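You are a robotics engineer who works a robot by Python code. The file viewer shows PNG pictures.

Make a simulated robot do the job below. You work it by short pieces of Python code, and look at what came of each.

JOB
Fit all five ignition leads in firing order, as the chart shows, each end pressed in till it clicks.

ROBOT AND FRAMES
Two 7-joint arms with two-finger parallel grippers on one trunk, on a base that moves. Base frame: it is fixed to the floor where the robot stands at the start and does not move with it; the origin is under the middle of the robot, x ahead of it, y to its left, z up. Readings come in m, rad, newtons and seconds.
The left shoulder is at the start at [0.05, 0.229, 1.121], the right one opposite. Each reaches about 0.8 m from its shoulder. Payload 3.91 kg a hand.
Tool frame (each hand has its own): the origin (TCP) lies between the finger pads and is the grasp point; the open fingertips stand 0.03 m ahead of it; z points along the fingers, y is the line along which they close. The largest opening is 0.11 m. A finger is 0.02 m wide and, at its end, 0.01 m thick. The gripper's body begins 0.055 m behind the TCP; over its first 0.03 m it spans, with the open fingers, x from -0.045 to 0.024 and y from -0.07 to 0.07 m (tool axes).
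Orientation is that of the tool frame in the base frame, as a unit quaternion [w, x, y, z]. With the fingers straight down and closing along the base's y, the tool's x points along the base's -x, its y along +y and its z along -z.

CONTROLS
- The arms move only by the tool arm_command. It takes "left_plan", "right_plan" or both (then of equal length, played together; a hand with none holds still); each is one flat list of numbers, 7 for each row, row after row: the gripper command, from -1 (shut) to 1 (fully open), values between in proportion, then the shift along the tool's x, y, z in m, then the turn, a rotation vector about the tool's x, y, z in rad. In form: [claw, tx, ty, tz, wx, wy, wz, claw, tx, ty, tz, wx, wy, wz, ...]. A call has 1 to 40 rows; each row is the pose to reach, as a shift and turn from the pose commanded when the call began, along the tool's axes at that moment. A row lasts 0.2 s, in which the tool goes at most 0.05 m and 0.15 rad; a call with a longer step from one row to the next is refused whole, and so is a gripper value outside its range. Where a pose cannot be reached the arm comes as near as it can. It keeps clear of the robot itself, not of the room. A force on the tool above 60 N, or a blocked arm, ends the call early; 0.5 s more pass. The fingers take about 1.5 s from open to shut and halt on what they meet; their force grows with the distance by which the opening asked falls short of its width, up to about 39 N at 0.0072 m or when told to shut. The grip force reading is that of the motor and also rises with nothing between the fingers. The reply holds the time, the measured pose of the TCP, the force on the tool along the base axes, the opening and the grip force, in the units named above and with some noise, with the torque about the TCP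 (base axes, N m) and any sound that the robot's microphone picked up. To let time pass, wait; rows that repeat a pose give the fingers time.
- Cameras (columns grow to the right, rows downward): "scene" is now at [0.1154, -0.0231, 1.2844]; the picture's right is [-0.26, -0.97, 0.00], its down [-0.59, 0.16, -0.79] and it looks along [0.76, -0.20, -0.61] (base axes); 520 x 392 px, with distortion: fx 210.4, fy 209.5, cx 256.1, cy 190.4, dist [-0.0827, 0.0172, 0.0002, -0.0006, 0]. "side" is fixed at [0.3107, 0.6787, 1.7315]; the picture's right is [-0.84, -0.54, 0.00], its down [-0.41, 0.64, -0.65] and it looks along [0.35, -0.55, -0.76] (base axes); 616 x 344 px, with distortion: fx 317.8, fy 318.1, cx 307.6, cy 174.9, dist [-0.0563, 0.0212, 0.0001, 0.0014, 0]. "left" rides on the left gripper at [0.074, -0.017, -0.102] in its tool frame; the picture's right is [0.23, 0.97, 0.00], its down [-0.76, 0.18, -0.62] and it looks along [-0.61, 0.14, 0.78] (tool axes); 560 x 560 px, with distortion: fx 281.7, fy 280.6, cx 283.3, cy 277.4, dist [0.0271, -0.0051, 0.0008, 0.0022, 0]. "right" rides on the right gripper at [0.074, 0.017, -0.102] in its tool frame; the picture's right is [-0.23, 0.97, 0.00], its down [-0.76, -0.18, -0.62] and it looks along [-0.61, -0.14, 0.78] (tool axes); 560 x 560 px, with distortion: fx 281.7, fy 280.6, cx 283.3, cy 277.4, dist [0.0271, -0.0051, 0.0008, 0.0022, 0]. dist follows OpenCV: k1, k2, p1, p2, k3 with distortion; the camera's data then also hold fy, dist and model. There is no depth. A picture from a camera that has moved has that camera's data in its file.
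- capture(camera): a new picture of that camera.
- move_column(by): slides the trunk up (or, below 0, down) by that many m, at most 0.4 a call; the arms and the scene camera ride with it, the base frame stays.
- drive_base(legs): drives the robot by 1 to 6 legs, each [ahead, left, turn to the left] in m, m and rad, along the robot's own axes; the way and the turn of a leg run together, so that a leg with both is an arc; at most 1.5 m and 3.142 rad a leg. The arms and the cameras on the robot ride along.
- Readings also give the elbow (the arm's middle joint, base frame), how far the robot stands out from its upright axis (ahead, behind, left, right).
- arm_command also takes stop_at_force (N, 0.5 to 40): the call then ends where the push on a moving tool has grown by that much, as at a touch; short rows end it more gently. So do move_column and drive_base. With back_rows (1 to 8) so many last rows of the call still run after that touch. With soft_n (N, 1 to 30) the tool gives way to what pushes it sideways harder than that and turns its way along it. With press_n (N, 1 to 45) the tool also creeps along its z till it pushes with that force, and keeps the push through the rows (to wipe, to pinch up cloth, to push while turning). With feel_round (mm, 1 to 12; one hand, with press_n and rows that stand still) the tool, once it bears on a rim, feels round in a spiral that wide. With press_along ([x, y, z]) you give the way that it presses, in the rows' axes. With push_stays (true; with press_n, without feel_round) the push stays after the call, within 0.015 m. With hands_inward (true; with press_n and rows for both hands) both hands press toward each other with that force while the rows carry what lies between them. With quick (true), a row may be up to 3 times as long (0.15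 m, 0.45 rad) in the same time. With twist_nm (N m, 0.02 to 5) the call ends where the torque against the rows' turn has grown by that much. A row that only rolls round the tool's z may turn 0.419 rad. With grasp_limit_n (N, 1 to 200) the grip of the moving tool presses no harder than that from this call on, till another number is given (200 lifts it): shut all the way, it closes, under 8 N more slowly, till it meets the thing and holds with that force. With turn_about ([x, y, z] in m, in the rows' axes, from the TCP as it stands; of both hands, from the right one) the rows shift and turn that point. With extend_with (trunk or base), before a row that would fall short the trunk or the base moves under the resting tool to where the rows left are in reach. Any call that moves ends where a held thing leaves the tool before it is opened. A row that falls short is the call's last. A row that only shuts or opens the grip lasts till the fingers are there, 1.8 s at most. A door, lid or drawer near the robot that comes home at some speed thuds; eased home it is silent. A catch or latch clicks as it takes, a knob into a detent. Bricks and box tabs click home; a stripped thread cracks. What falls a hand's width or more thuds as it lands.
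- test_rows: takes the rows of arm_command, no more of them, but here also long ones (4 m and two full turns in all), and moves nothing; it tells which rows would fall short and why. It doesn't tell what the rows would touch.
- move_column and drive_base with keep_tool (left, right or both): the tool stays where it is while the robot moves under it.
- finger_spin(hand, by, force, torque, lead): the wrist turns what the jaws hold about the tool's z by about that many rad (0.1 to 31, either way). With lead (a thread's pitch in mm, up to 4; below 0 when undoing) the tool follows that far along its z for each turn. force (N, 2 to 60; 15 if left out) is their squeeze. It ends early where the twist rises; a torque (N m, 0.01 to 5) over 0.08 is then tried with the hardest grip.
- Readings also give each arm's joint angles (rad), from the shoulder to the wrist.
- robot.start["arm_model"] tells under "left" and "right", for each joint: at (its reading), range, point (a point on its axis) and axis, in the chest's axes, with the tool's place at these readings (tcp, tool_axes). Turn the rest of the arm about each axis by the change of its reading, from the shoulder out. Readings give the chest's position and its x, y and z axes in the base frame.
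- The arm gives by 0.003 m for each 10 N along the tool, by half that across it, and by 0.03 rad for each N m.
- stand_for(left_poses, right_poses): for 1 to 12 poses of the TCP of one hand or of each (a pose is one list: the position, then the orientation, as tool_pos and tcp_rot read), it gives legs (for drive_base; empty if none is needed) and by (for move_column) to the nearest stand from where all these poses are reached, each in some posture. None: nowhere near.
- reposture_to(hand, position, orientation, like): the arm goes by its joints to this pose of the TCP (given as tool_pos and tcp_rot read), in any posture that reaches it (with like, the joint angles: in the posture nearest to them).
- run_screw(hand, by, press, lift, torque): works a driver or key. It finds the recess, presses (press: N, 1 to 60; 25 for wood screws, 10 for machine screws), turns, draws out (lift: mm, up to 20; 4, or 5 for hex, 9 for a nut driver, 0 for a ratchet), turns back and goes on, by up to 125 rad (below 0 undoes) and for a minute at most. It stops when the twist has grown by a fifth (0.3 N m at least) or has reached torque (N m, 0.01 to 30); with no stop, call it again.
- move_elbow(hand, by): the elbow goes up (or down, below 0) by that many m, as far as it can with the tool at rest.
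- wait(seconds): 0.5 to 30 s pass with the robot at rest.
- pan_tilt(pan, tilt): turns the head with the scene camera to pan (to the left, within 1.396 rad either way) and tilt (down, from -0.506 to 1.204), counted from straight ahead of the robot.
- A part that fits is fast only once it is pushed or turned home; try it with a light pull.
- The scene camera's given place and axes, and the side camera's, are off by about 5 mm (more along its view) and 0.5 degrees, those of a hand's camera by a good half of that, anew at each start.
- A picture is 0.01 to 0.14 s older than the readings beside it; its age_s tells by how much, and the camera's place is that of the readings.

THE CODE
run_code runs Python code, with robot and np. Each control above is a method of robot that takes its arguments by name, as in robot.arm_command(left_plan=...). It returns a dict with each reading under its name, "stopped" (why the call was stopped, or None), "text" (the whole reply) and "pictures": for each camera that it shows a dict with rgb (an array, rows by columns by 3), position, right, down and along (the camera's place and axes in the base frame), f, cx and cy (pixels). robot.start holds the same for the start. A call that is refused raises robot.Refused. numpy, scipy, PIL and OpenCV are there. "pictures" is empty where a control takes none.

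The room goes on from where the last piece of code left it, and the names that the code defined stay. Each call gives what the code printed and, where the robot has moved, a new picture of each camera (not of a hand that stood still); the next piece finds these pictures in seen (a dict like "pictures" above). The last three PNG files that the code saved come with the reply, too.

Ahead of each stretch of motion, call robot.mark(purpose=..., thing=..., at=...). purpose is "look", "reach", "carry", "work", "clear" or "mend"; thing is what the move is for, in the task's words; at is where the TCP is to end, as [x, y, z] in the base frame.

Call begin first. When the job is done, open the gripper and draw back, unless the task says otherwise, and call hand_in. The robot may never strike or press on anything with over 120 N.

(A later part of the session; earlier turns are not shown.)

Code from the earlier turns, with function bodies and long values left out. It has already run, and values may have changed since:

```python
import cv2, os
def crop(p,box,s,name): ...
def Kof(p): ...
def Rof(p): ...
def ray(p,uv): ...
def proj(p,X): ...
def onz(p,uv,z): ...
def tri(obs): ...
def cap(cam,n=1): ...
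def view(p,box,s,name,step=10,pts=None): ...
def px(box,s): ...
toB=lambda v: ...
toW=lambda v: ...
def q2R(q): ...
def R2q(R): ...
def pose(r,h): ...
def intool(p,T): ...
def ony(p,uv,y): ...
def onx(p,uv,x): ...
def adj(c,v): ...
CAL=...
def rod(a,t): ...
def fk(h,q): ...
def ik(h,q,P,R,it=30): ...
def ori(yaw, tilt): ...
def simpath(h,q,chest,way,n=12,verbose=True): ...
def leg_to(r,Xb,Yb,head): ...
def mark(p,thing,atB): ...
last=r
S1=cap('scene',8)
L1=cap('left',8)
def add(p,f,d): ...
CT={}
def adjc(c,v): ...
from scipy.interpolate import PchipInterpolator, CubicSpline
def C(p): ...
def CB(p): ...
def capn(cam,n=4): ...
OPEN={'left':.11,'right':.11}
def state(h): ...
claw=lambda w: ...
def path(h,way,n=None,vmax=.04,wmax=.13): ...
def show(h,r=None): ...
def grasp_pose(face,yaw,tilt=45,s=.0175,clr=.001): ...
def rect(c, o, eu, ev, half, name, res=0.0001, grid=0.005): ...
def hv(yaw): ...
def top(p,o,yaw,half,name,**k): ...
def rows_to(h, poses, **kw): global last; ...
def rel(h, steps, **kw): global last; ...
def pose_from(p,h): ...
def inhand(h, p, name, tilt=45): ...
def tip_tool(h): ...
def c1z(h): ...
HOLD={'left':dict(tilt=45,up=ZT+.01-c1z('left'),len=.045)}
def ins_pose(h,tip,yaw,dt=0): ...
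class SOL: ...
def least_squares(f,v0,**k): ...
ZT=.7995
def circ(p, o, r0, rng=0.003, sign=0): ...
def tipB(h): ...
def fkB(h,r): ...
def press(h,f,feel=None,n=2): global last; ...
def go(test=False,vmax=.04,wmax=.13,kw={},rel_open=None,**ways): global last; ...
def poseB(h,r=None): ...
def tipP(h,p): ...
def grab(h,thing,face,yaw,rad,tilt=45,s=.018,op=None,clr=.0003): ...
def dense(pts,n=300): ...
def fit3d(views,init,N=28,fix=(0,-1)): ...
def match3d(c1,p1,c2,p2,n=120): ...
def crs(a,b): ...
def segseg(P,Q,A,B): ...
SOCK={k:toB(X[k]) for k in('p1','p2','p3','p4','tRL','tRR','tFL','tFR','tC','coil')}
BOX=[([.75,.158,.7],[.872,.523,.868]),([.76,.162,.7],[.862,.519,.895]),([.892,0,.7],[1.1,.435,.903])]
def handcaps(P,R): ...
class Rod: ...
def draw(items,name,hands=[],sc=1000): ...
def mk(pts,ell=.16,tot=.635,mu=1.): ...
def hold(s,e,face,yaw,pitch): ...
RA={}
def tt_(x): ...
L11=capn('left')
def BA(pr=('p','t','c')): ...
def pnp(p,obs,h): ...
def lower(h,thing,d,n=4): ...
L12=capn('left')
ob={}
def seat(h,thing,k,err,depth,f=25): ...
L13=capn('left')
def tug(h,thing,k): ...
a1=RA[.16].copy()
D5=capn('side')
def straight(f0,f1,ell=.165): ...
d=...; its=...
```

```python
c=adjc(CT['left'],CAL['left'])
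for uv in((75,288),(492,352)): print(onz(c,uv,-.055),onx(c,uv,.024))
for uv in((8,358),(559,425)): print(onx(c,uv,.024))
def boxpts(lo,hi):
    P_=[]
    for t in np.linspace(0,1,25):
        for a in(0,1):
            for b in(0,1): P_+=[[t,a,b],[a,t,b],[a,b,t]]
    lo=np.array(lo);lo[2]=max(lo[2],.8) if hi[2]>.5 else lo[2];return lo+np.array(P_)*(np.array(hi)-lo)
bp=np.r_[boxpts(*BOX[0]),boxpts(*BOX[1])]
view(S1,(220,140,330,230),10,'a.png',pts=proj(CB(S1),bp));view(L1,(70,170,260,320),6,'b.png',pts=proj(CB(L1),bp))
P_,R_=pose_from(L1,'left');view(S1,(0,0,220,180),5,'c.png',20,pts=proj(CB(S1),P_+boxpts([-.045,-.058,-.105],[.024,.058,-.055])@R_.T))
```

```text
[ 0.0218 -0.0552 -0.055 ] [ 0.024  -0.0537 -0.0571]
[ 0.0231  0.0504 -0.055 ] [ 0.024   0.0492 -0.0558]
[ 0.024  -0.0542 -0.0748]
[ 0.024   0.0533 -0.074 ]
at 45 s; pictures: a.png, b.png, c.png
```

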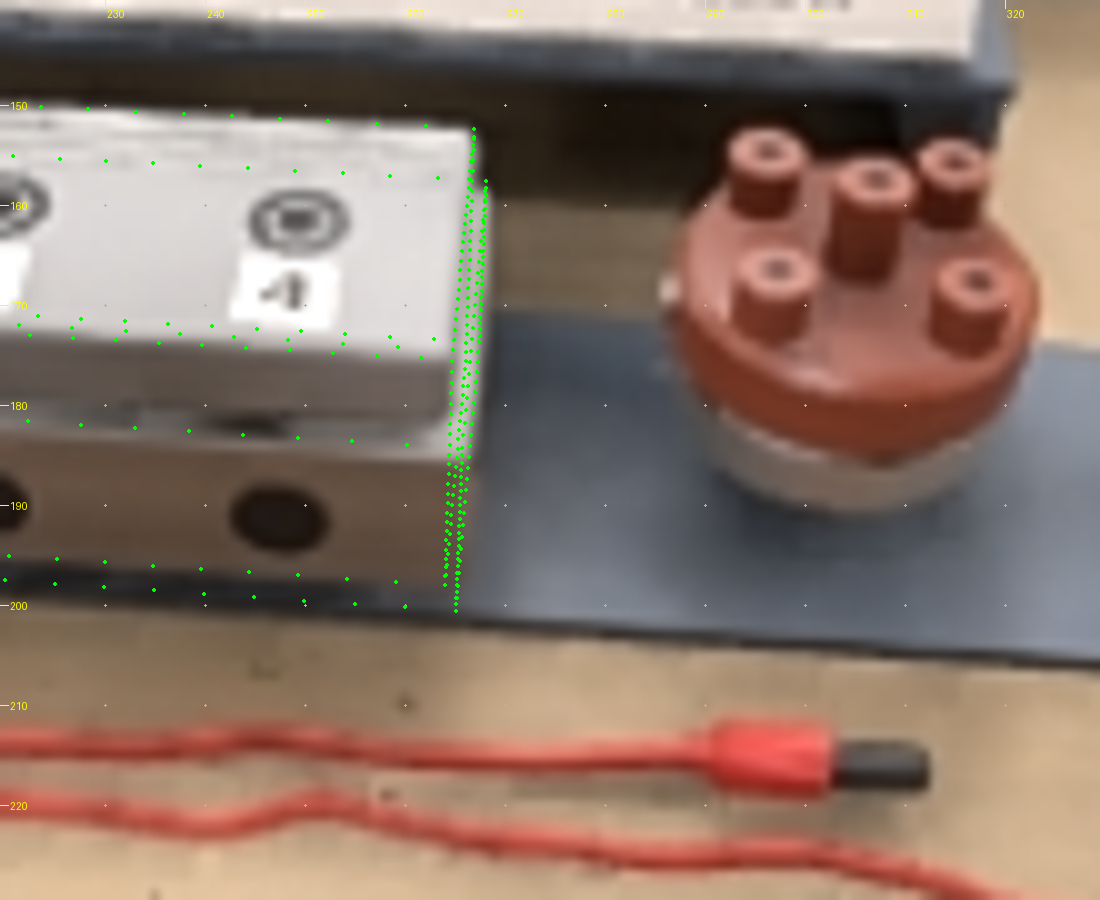

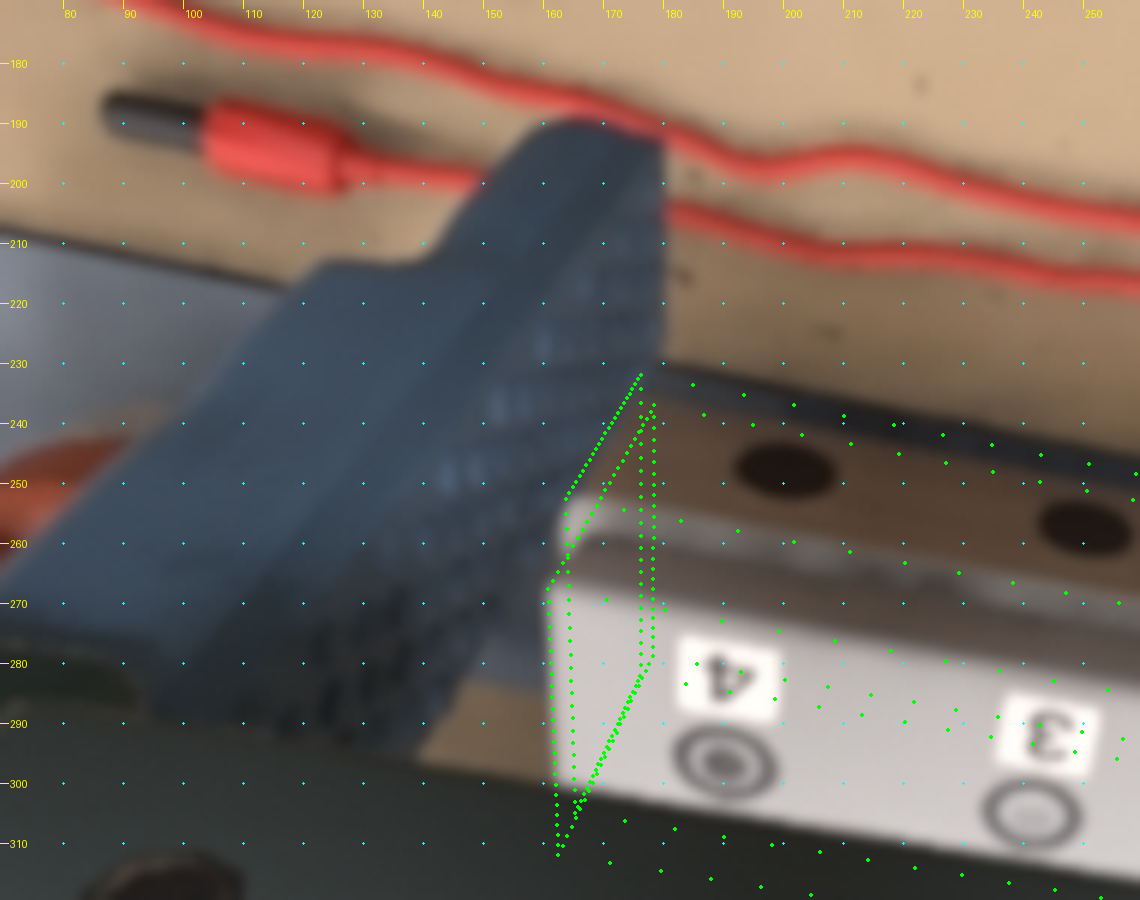

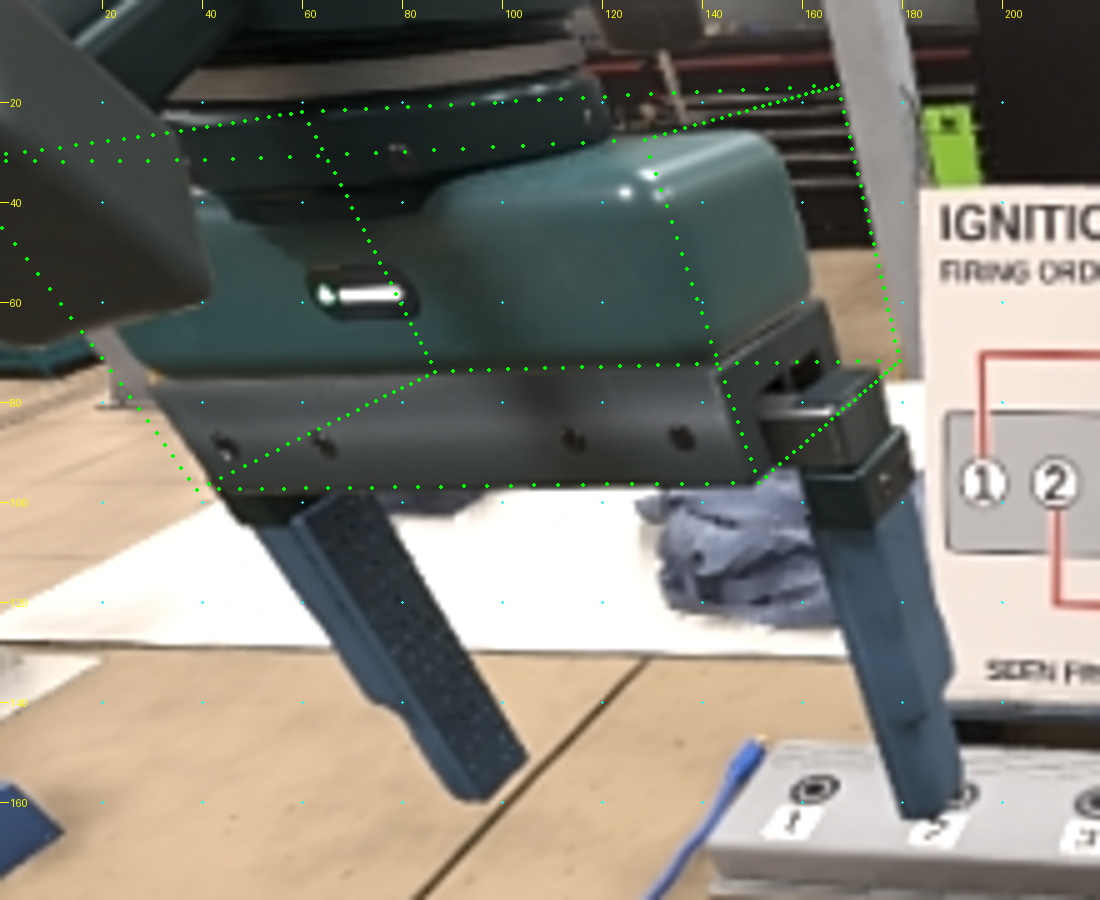

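```python
def boxsurf(lo,hi,n=4):
    g=np.array(np.meshgrid(*[np.linspace(0,1,n)]*3)).reshape(3,-1).T;g=g[((g==0)|(g==1)).any(1)];return np.array(lo)+g*(np.array(hi)-lo)
def handpts(h,w):
    w=max(w,.015)/2;an=np.linspace(0,6.283,12,endpoint=False);sg=-1 if h=='left' else 1
    return dict(finger=np.concatenate([boxsurf([-.01,w,.005],[.01,w+.011,.03])*[1,s,1] for s in(1,-1)]+[boxsurf([-.01,w,-.055],[.01,w+.017,.005],5)*[1,s,1] for s in(1,-1)]),
     body=np.r_[boxsurf([-.026,-.058,-.105],[.024,.058,-.055],7),boxsurf([-.045,-.04,-.105],[-.02,.04,-.055]),boxsurf([-.02,-.07,-.07],[.02,.07,-.055],3),[[.042*np.cos(a),.042*np.sin(a),z] for a in an for z in np.linspace(-.22,-.105,5)]],
     cam=boxsurf([.06,sg*.0173-.017,-.135],[.1,sg*.0173+.017,-.09]))
def sdf(x,caps):
    D={'table':x[:,2]-ZT}
    for n_,(lo,hi) in zip(('block','cover','plinth'),BOX):
        q=abs(x-(np.array(lo)+hi)/2)-(np.array(hi)-lo)/2;D[n_]=np.linalg.norm(np.maximum(q,0),axis=1)+np.minimum(q.max(1),0)
    for n_,c,r_,zt in [('cap',SOCK['tC'],.053,.889),('coilb',SOCK['coil'],.027,.903)]+[(k,SOCK[k],.011,SOCK[k][2]) for k in('tRL','tRR','tFL','tFR','tC','coil')]:
        q=np.c_[np.linalg.norm((x-c)[:,:2],axis=1)-r_,x[:,2]-zt];D[n_]=np.linalg.norm(np.maximum(q,0),axis=1)+np.minimum(q.max(1),0)
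    D['chart']=np.where((x[:,1]>0)&(x[:,1]<.44)&(x[:,2]>.9),(x-[.907,0,.903])@[-.885,0,.466],1)
    for n_,cp in caps.items():
        A=np.array([c[0] for c in cp]);B=np.array([c[1] for c in cp]);t=np.clip(((x[:,None]-A)*(B-A)).sum(2)/((B-A)**2).sum(1),0,1)
        D[n_]=(np.linalg.norm(x[:,None]-A-t[...,None]*(B-A),axis=2)-[c[2] for c in cp]).min(1)
    return D
FIT={'lead1':a1.caps()}
def check(h,way,start=None,q=None,lim=.025,chest=None,caps=None):
    W=[np.r_[state(h),OPEN[h]] if start is None else np.array(start,float)]
    for w in way: W.append(np.r_[w,W[-1][5]] if len(w)==5 else np.array(w,float))
    W=np.array(W);d=np.diff(W,axis=0);u=np.r_[0,np.cumsum(np.maximum(np.maximum(np.linalg.norm(d[:,:3],axis=1)/.04,np.radians(np.linalg.norm(d[:,3:5],axis=1))/.13),1e-3))];f=PchipInterpolator(u,W)
    q=last[h+'_joint angles'] if q is None else q;ch=toB(last['chest position']) if chest is None else np.array(chest);best={};we=0;wm=9
    for uu in np.linspace(0,u[-1],50):
        w=f(uu);R=ori(w[3],w[4]);q,e,m,pt=ik(h,q,w[:3]-ch,R,6);we=max(we,e);wm=min(wm,m)
        parts={k:(w[:3]+v@R.T,0) for k,v in handpts(h,w[5]).items()};parts['fore']=(ch+pt[3]+np.linspace(0,1,12)[:,None]*(pt[5]-pt[3]),.05)
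        for k,(x,r_) in parts.items():
            for n_,dd in sdf(x,FIT if caps is None else caps).items():
                if dd.min()-r_<best.get((k,n_),(lim,))[0]: best[(k,n_)]=(round(float(dd.min()-r_),4),round(float(np.interp(uu,u,range(len(u)))),1))
    print(h,'ik err %.3f margin %.2f'%(we,wm),q.round(2),best);return q
g=grasp_pose([.6955,.052],270,32,.021)
wayL=[[.765,.075,.985,181,-43,.025],[.69,.085,.96,235,0,.034],[*(g[:3]+[0,0,.04]),270,32,.034]]
check('left',wayL+[g],np.r_[state('left'),.024]);go(test=True,left=wayL)
```

```text
left ik err 0.000 margin 0.34 [ 1.38  0.31 -1.71  1.45  1.68 -0.85  2.62] {('finger', 'tRL'): (0.0058, 0.0), ('finger', 'tRR'): (0.021, 0.0), ('finger', 'tC'): (0.0023, 0.0), ('finger', 'lead1'): (0.0017, 0.0), ('body', 'tFL'): (0.0143, 4.0), ('finger', 'table'): (0.001, 4.0), ('body', 'block'): (0.0146, 4.0), ('body', 'cover'): (0.0114, 4.0), ('body', 'cap'): (0.0108, 4.0)}
19 rows every row is in reach
at 45 s; pictures: scene, side
```

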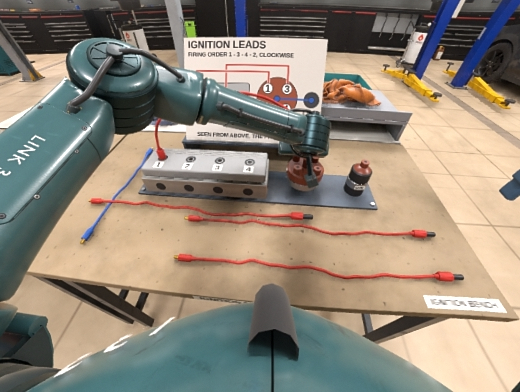

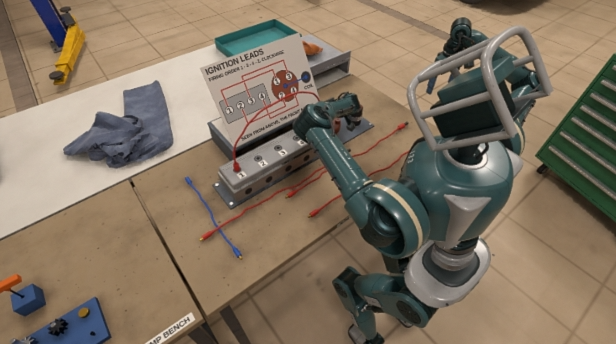

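```python
mark('clear','lead 1, cap end',state('left')[:3]);rel('left',[[0,0,0,.0215]])
wayL[0][5]=.0215
mark('reach','lead 3, plug end',wayL[-1][:3]);go(left=wayL)
L14=capn('left');top(L14,[.6955,.052,ZT+.01],270,(.045,.05),'a.png')
ob={}
for k in('tRR','tFL','tFR','tC','coil'):
    o=circ(L14,SOCK[k],.0041,sign=1,rng=.004);print(k,o[0]-SOCK[k],o[1:]);ob[k]=o[1]
```

```text
left t 45.9 state [  0.8184   0.0756   0.9417 179.663  -47.2514] w 0.0212 gf 0.0 F [ 0.2 -0.  -0.1] T [-0.02  0.02  0.  ] q [1.822, -0.068, -2.084, 1.325, 1.047, -1.04, 1.688] stop None {'left_mean force': [-0.16, 0.26, -0.27], 'right_mean force': [0.16, 0.16, -0.15], "left joints allow a turn about the tool's z of": [4.712, -2.269]}
left t 50.0 state [  0.6953   0.0807   0.8724 269.9743  32.1865] w 0.035 gf 0.0 F [-0.1 -0.7  0. ] T [-0.01 -0.   -0.01] q [1.496, 0.314, -1.745, 1.501, 1.772, -0.855, 2.648] stop None {"left joints allow a turn about the tool's z of": [5.585, -0.349]}
tRR [-0.004 -0.004  0.   ] (array([-218.4415,  -97.708 ]), np.float64(4.1000000000000005), np.float64(0.0))
tFL [ 0.0015 -0.0006  0.    ] (array([-15.0564, 193.5757]), np.float64(3.8565025657560508), np.float64(42.34836196899414))
tFR [-0.0019  0.0002  0.    ] (array([ 15.9689, -16.0966]), np.float64(3.9300961870753124), np.float64(21.99131202697754))
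tC [-0.004 -0.004  0.   ] (array([-171.5651,   13.8968]), np.float64(4.1000000000000005), np.float64(0.0))
coil [-0.004 -0.004  0.   ] (array([ 832.9446, 2030.536 ]), np.float64(4.1000000000000005), np.float64(0.0))
at 50 s; pictures: scene, left, side, a.png
```

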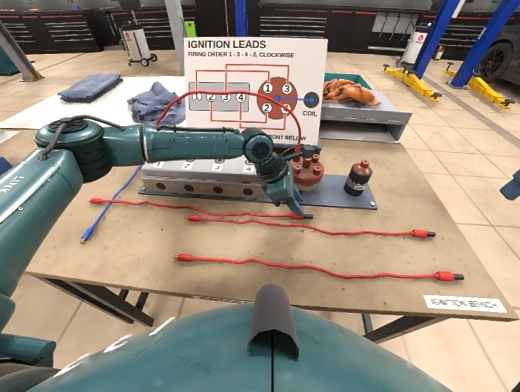

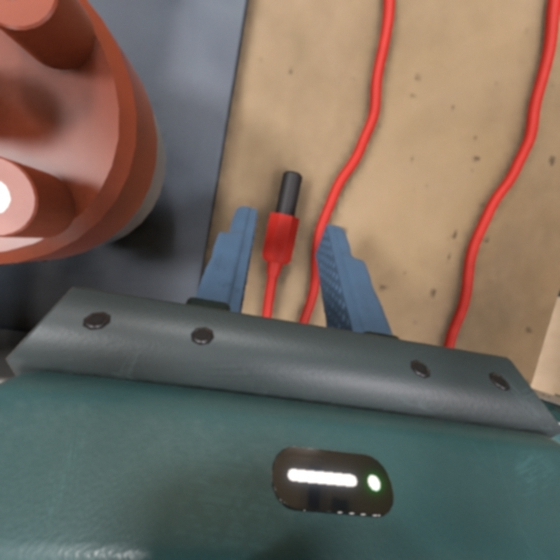

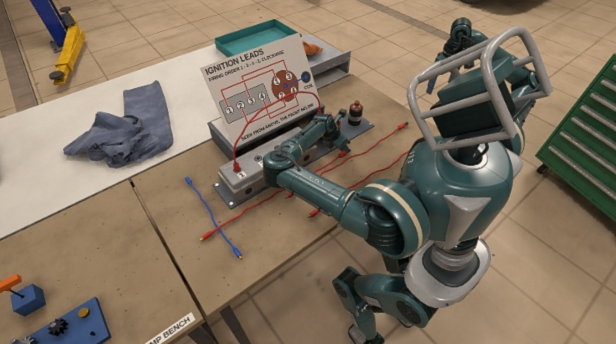

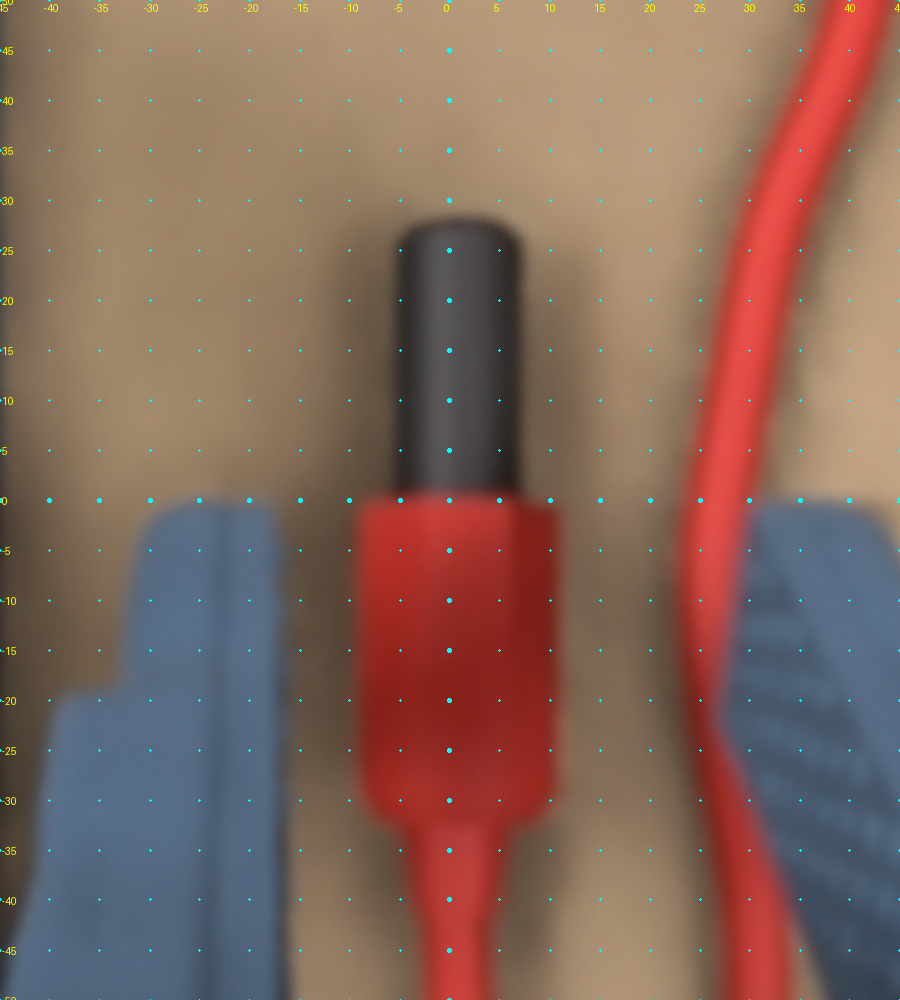

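```python
grab('left','lead 3, plug end',[.6957,.052],270,.01,tilt=32,s=.0215,op=.027)
L15=capn('left');inhand('left',L15,'a.png',32)
w=ins_pose('left',SOCK['p3']+[0,0,.025],180);s0=state('left')
wayL=[[s0[0]-.008,s0[1],s0[2]+.06,268,26],[.675,.17,1.0,225,-18],w]
check('left',wayL+[ins_pose('left',SOCK['p3']-[0,0,.026],180)]);go(test=True,left=wayL)
```

```text
left t 52.7 state [  0.6965   0.0806   0.8312 269.9854  32.119 ] w 0.0269 gf 0.2 F [-0.3  0.9  0.4] T [-0.01 -0.    0.02] q [1.415, 0.295, -1.766, 1.445, 1.731, -0.81, 2.608] stop None {"left joints allow a turn about the tool's z of": [5.585, -0.349]}
left t 53.2 state [  0.6962   0.0806   0.8311 269.944   32.124 ] w 0.0182 gf 39.5 F [-0.1 -0.3  0.2] T [-0.01 -0.    0.01] q [1.415, 0.295, -1.766, 1.447, 1.731, -0.81, 2.608] stop None {'left_mean force': [-0.18, -0.07, 0.38], 'right_mean force': [-0.37, -0.07, 0.11], "left joints allow a turn about the tool's z of": [5.585, -0.349]}
{'tilt': 32, 'up': np.float64(0.009088400914970873), 'len': 0.0475, 'y': 0.0004}
left ik err 0.000 margin 0.30 [ 1.68  0.7  -2.03  1.95  0.39 -1.1   1.75] {('finger', 'table'): (0.0009, 0.0), ('body', 'block'): (0.0138, 0.0), ('body', 'cover'): (0.0108, 0.0), ('body', 'cap'): (0.0104, 0.0), ('body', 'tFL'): (0.0139, 0.0), ('finger', 'cover'): (0.0061, 4.0)}
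20 rows every row is in reach
at 53 s; pictures: scene, left, side, a.png
```

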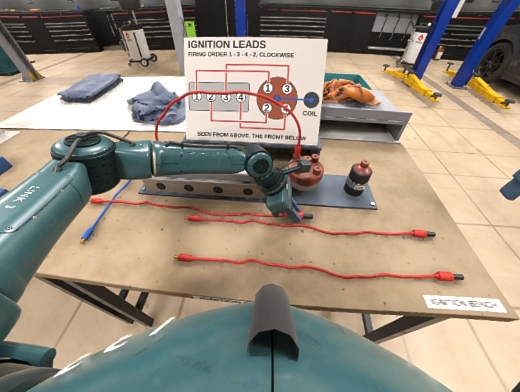

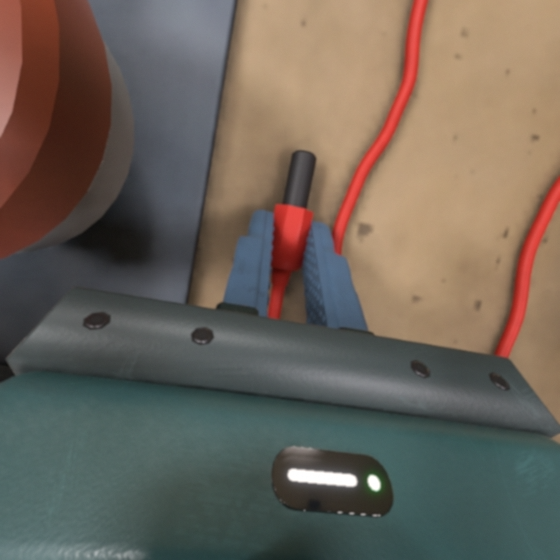

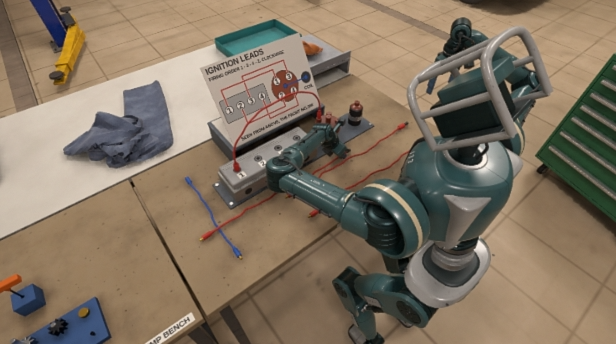

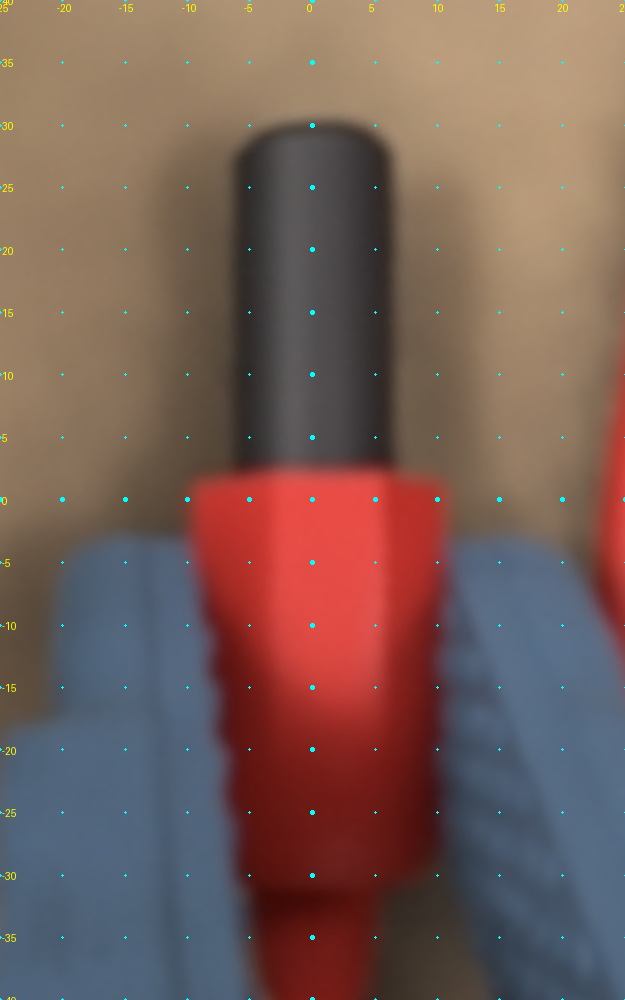

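```python
HOLD['left']['len']=.0484;w=ins_pose('left',SOCK['p3']+[0,0,.022],180);wayL[-1]=w
mark('carry','lead 3, plug end',w[:3]);go(left=wayL)
def look(h,ks,name='b.png',box=(130,40,430,280),rng=.005):
    p=capn(h);ob={}
    for k in ks:
        o=circ(p,SOCK[k],.0063 if k[0]=='p' else .0041,sign=1,rng=rng);print(k,o[0]-SOCK[k],o[1],'r %.1f sc %.0f'%o[2:]);ob[k]=o[1]
    view(p,box,4,name,pts=list(ob.values()));inhand(h,p,'a.png',HOLD[h]['tilt']);return p,ob
L16,ob=look('left',('p2','p3','p4'),box=(60,40,540,280));print(pnp(L16,ob,'left')-SOCK['p3'],tipB('left')-SOCK['p3'])
```

```text
left t 57.7 state [  0.7883   0.2965   0.9741 179.9377 -57.8357] w 0.0182 gf 39.0 F [-0.1 -0.6  0.5] T [-0.02  0.05  0.03] q [1.944, 0.641, -2.183, 1.981, 0.552, -1.047, 1.81] stop None {"left joints allow a turn about the tool's z of": [5.061, -2.967]}
p2 [0.0013 0.0007 0.    ] [468.9768 152.3275] r 6.6 sc 34
p3 [0.0012 0.0001 0.    ] [312.8615 112.2944] r 6.6 sc 31
p4 [ 0.0011 -0.0003  0.    ] [128.7581  62.1077] r 6.7 sc 41
pnp [-0.1 -0.1  0.2  0.  -0.1  0.1  0.1 -0.2 -0.4  0.1  0.  -0.2]
[-0.0019 -0.0002  0.0212] [-0.0009 -0.0004  0.0217]
at 58 s; pictures: scene, left, side, b.png, a.png
```

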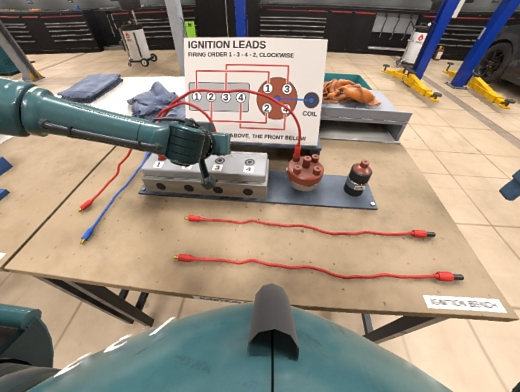

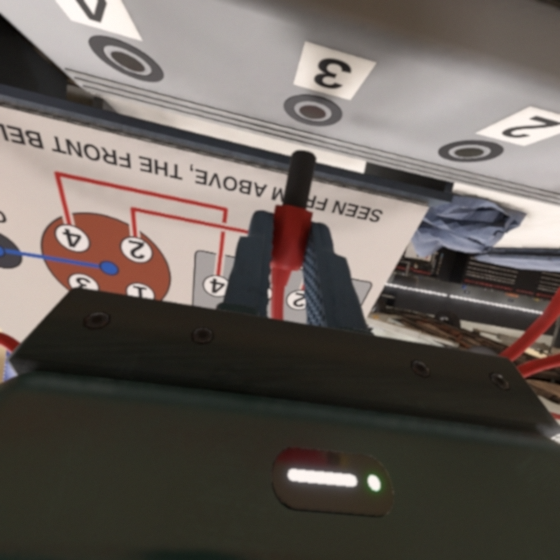

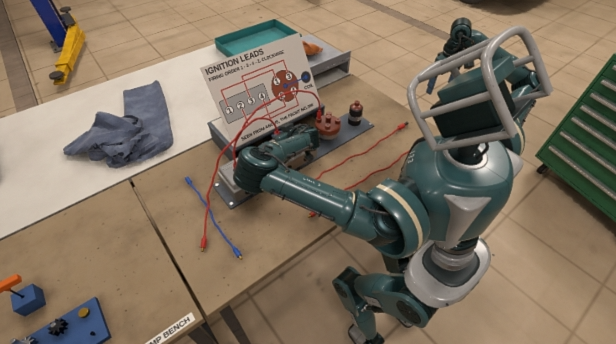

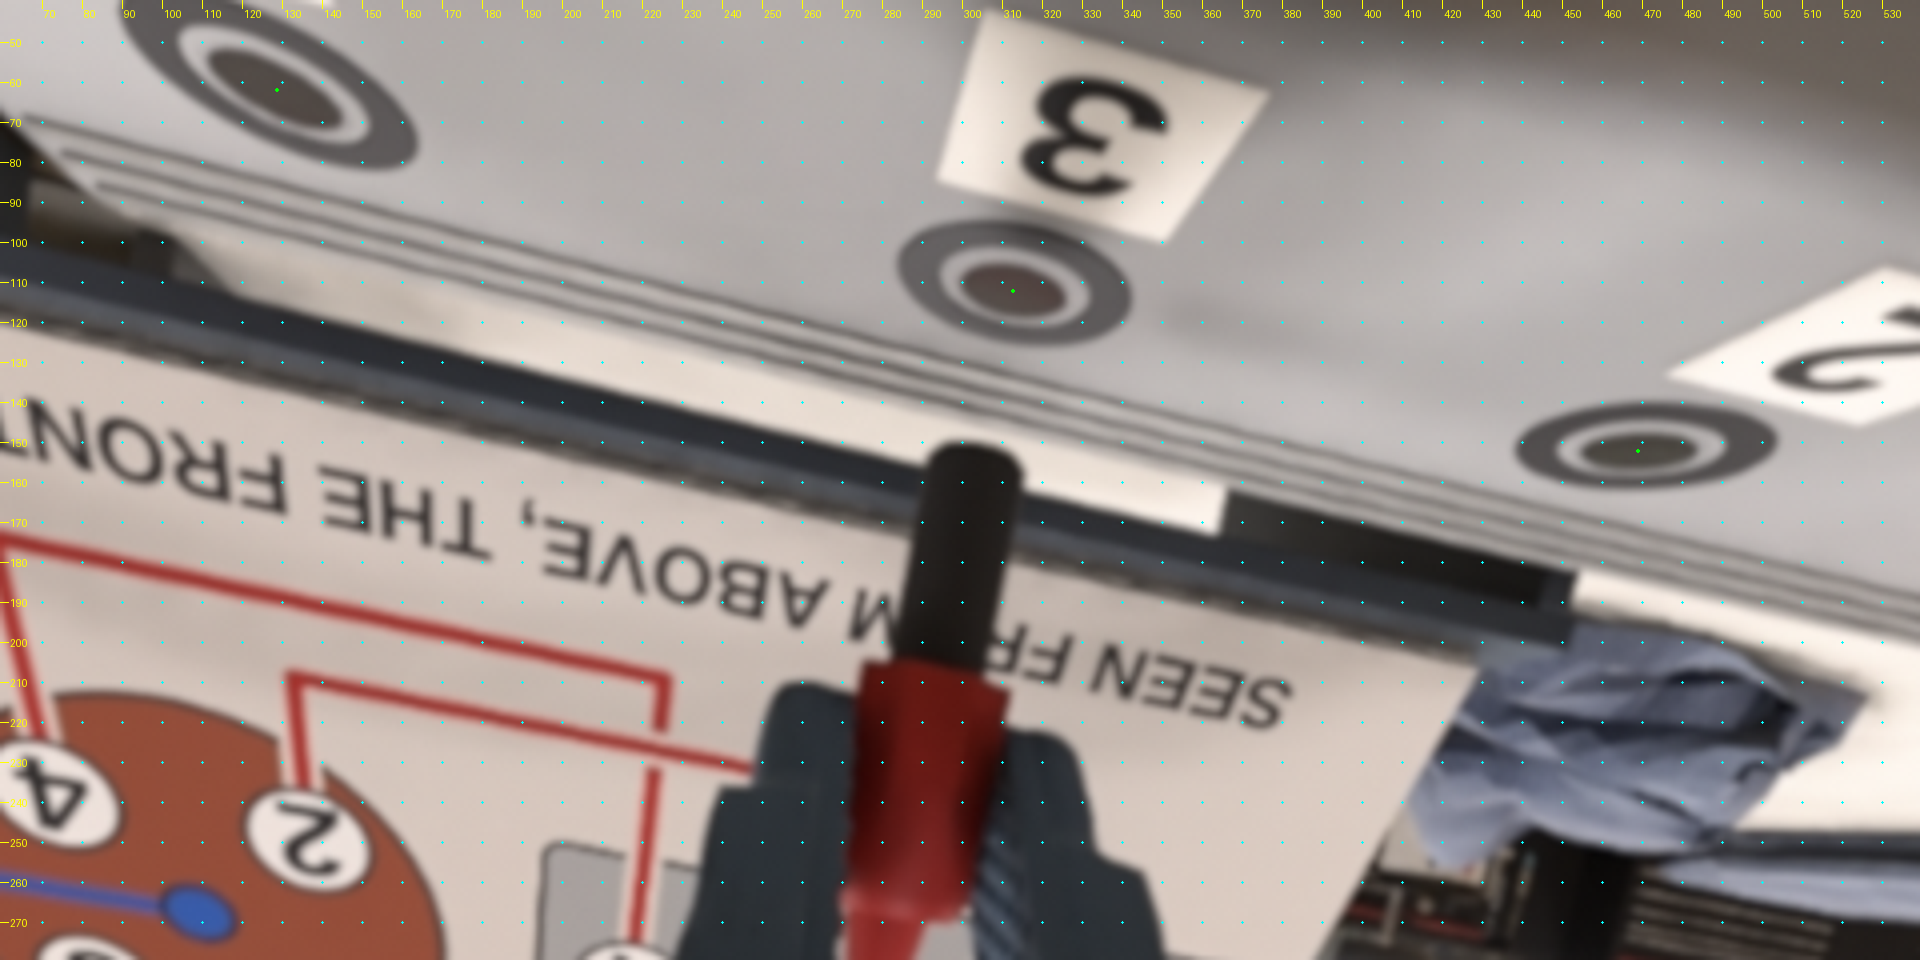

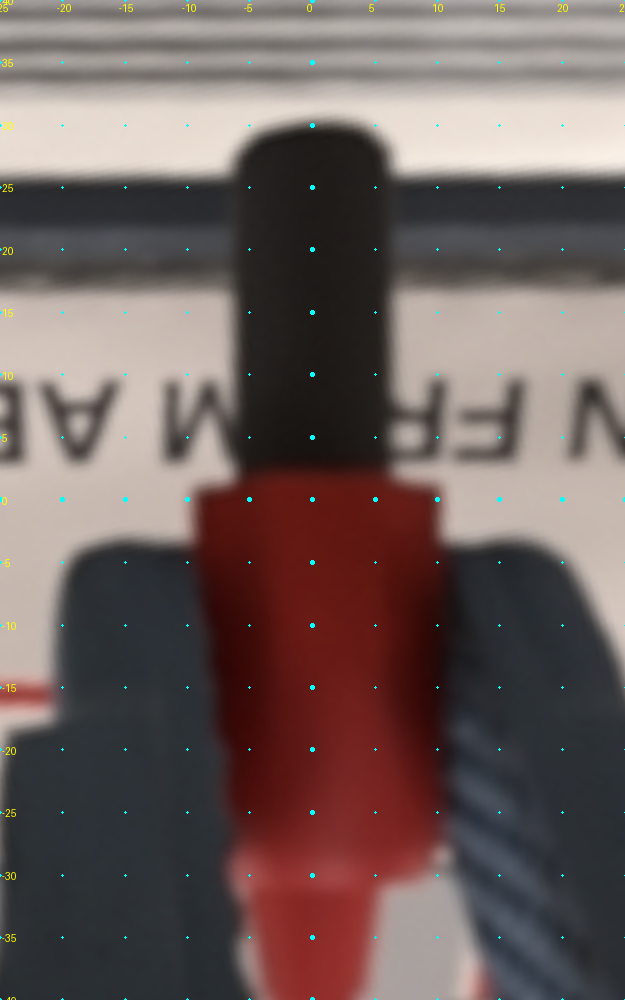

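```python
lower('left','lead 3, plug end',np.array([.0013,.0002,-.0182]))
L17,ob=look('left',('p2','p4'),box=(60,40,540,280));err=.6*pnp(L17,ob,'left')+.4*tipB('left')-SOCK['p3'];print(err)
if np.hypot(*err[:2])<.003:
    seat('left','lead 3, plug end into plug 3','p3',err,.027)
L18=capn('left');inhand('left',L18,'a.png',32);os.remove('b.png')
```

```text
left t 59.1 state [  0.7896   0.2959   0.956  180.1163 -57.8748] w 0.0182 gf 39.1 F [-0.5 -0.3 -0.7] T [-0.04  0.02  0.01] q [1.895, 0.632, -2.185, 1.963, 0.503, -1.051, 1.836] stop None {"left joints allow a turn about the tool's z of": [5.061, -2.967]}
p2 [-0.     -0.0013  0.    ] [461.7273 184.6657] r 6.5 sc 21
p4 [-0.0013  0.0002  0.    ] [122.8688 100.6544] r 6.5 sc 29
pnp [ 0.2 -0.3 -0.1  0.3  0.5  0.6 -0.4 -0.1  0.6 -0.7]
[-0.0002 -0.0006  0.0037]
left t 59.8 state [  0.7888   0.2977   0.9537 180.1417 -57.8721] w 0.0182 gf 39.0 F [ 0.2  0.5 -1.1] T [-0.05  0.02 -0.02] q [1.89, 0.635, -2.185, 1.963, 0.496, -1.051, 1.838] stop None {"left joints allow a turn about the tool's z of": [5.061, -2.967]}
left t 64.4 state [  0.7885   0.2969   0.9228 180.3358 -60.6752] w 0.0182 gf 38.9 F [-0.3  0.1  2.5] T [-0.03  0.16  0.02] q [1.775, 0.628, -2.176, 1.946, 0.335, -1.096, 1.906] stop stopped in row 2 (left hand): it sank and bears again, or is held from two sides; the commanded pose is now the measured one {'left_mean force': [0.27, 0.21, 7.01], 'right_mean force': [-0.11, 0.11, 0.02], "left joints allow a turn about the tool's z of": [5.236, -2.793], 'the left tool went since the first touch': [-0.0014, 0.0002, -0.0176], 'heard': 'snap', 'stopped in row 2 (left hand)': 'it sank and bears again, or is held from two sides; the commanded pose is now the measured one'}
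tip [ 0.002   0.0002 -0.0285]
at 64 s; pictures: scene, left, side, a.png
```

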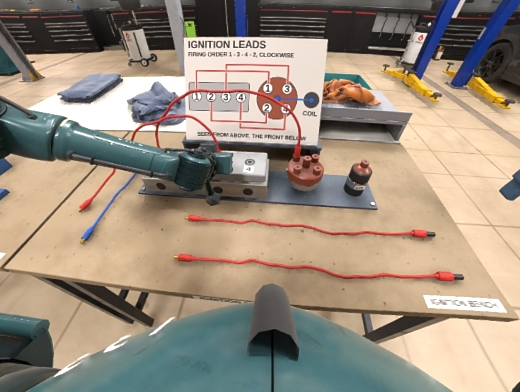

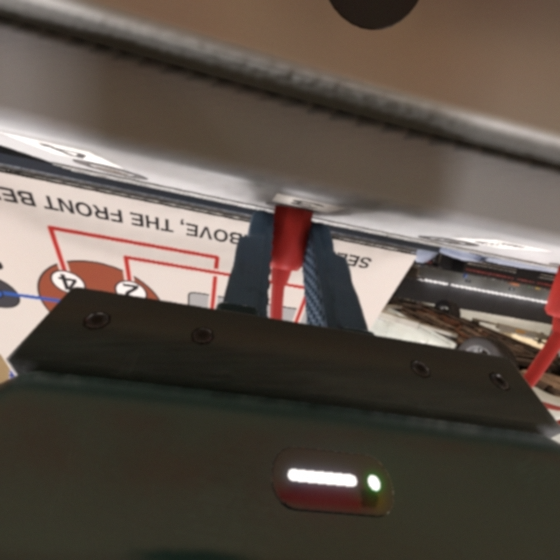

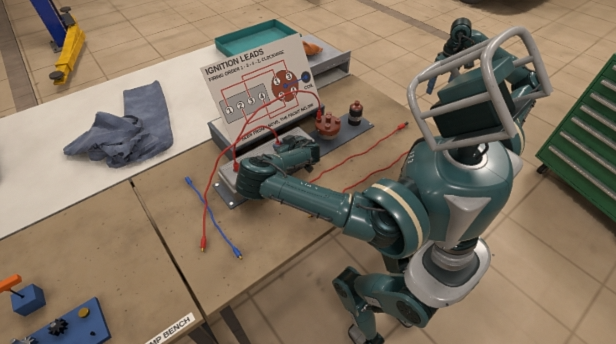

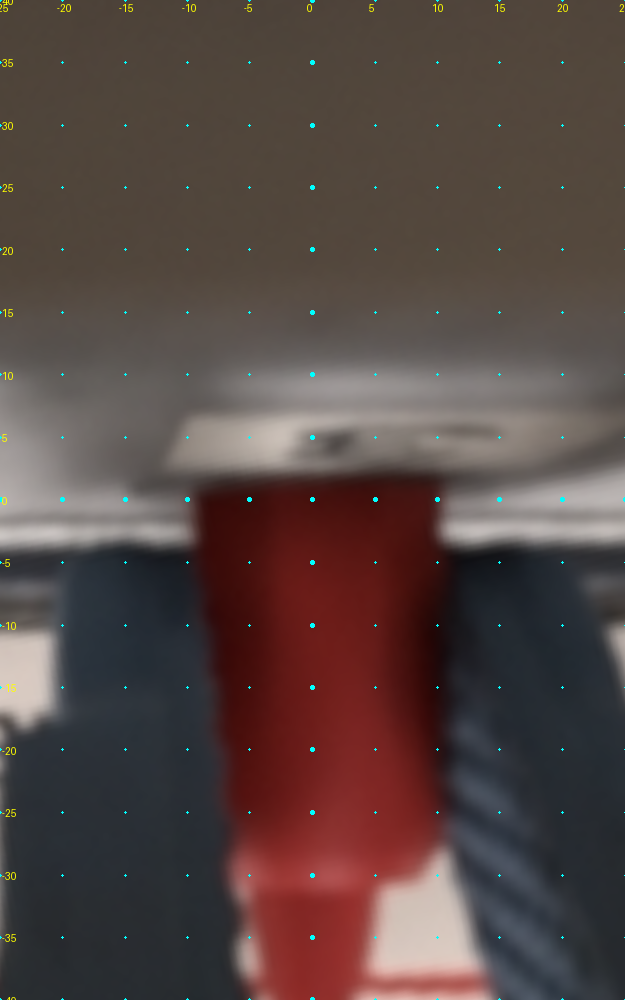

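```python
tug('left','lead 3, plug end','p3')
if tipB('left')[2]-SOCK['p3'][2]<-.025: mark('clear','lead 3, plug end',state('left')[:3]);rel('left',[[0,0,0,.034]])
S6=capn('scene',8);D6=capn('side',8);view(S6,(65,170,125,230),16,'a.png',5);view(D6,(180,205,230,265),16,'b.png',5);view(D6,(180,80,330,265),6,'c.png')
```

```text
left t 66.0 state [  0.7885   0.2973   0.923  180.2065 -60.1325] w 0.0182 gf 38.6 F [-1.  -0.4 -2.5] T [-0.03  0.24  0.01] q [1.775, 0.632, -2.171, 1.944, 0.347, -1.091, 1.895] stop stopped in row 6 (left hand): the force on the tool changed by as much as was asked; the commanded pose now lies on the row's line, as far along as the tool got {"left joints allow a turn about the tool's z of": [5.236, -2.793], 'stopped in row 6 (left hand)': "the force on the tool changed by as much as was asked; the commanded pose now lies on the row's line, as far along as the tool got"}
tip [ 0.0015  0.0005 -0.0285]
left t 67.2 state [  0.7895   0.2971   0.924  180.2434 -60.7321] w 0.0343 gf 0.1 F [ 0.7 -0.5  0. ] T [ 0.02 -0.02 -0.03] q [1.772, 0.632, -2.171, 1.941, 0.333, -1.093, 1.901] stop None {'left_mean force': [-0.16, -0.08, -0.38], 'right_mean force': [-0.22, 0.04, -0.03], "left joints allow a turn about the tool's z of": [5.236, -2.793]}
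at 67 s; pictures: scene, left, side, a.png, b.png, c.png
```

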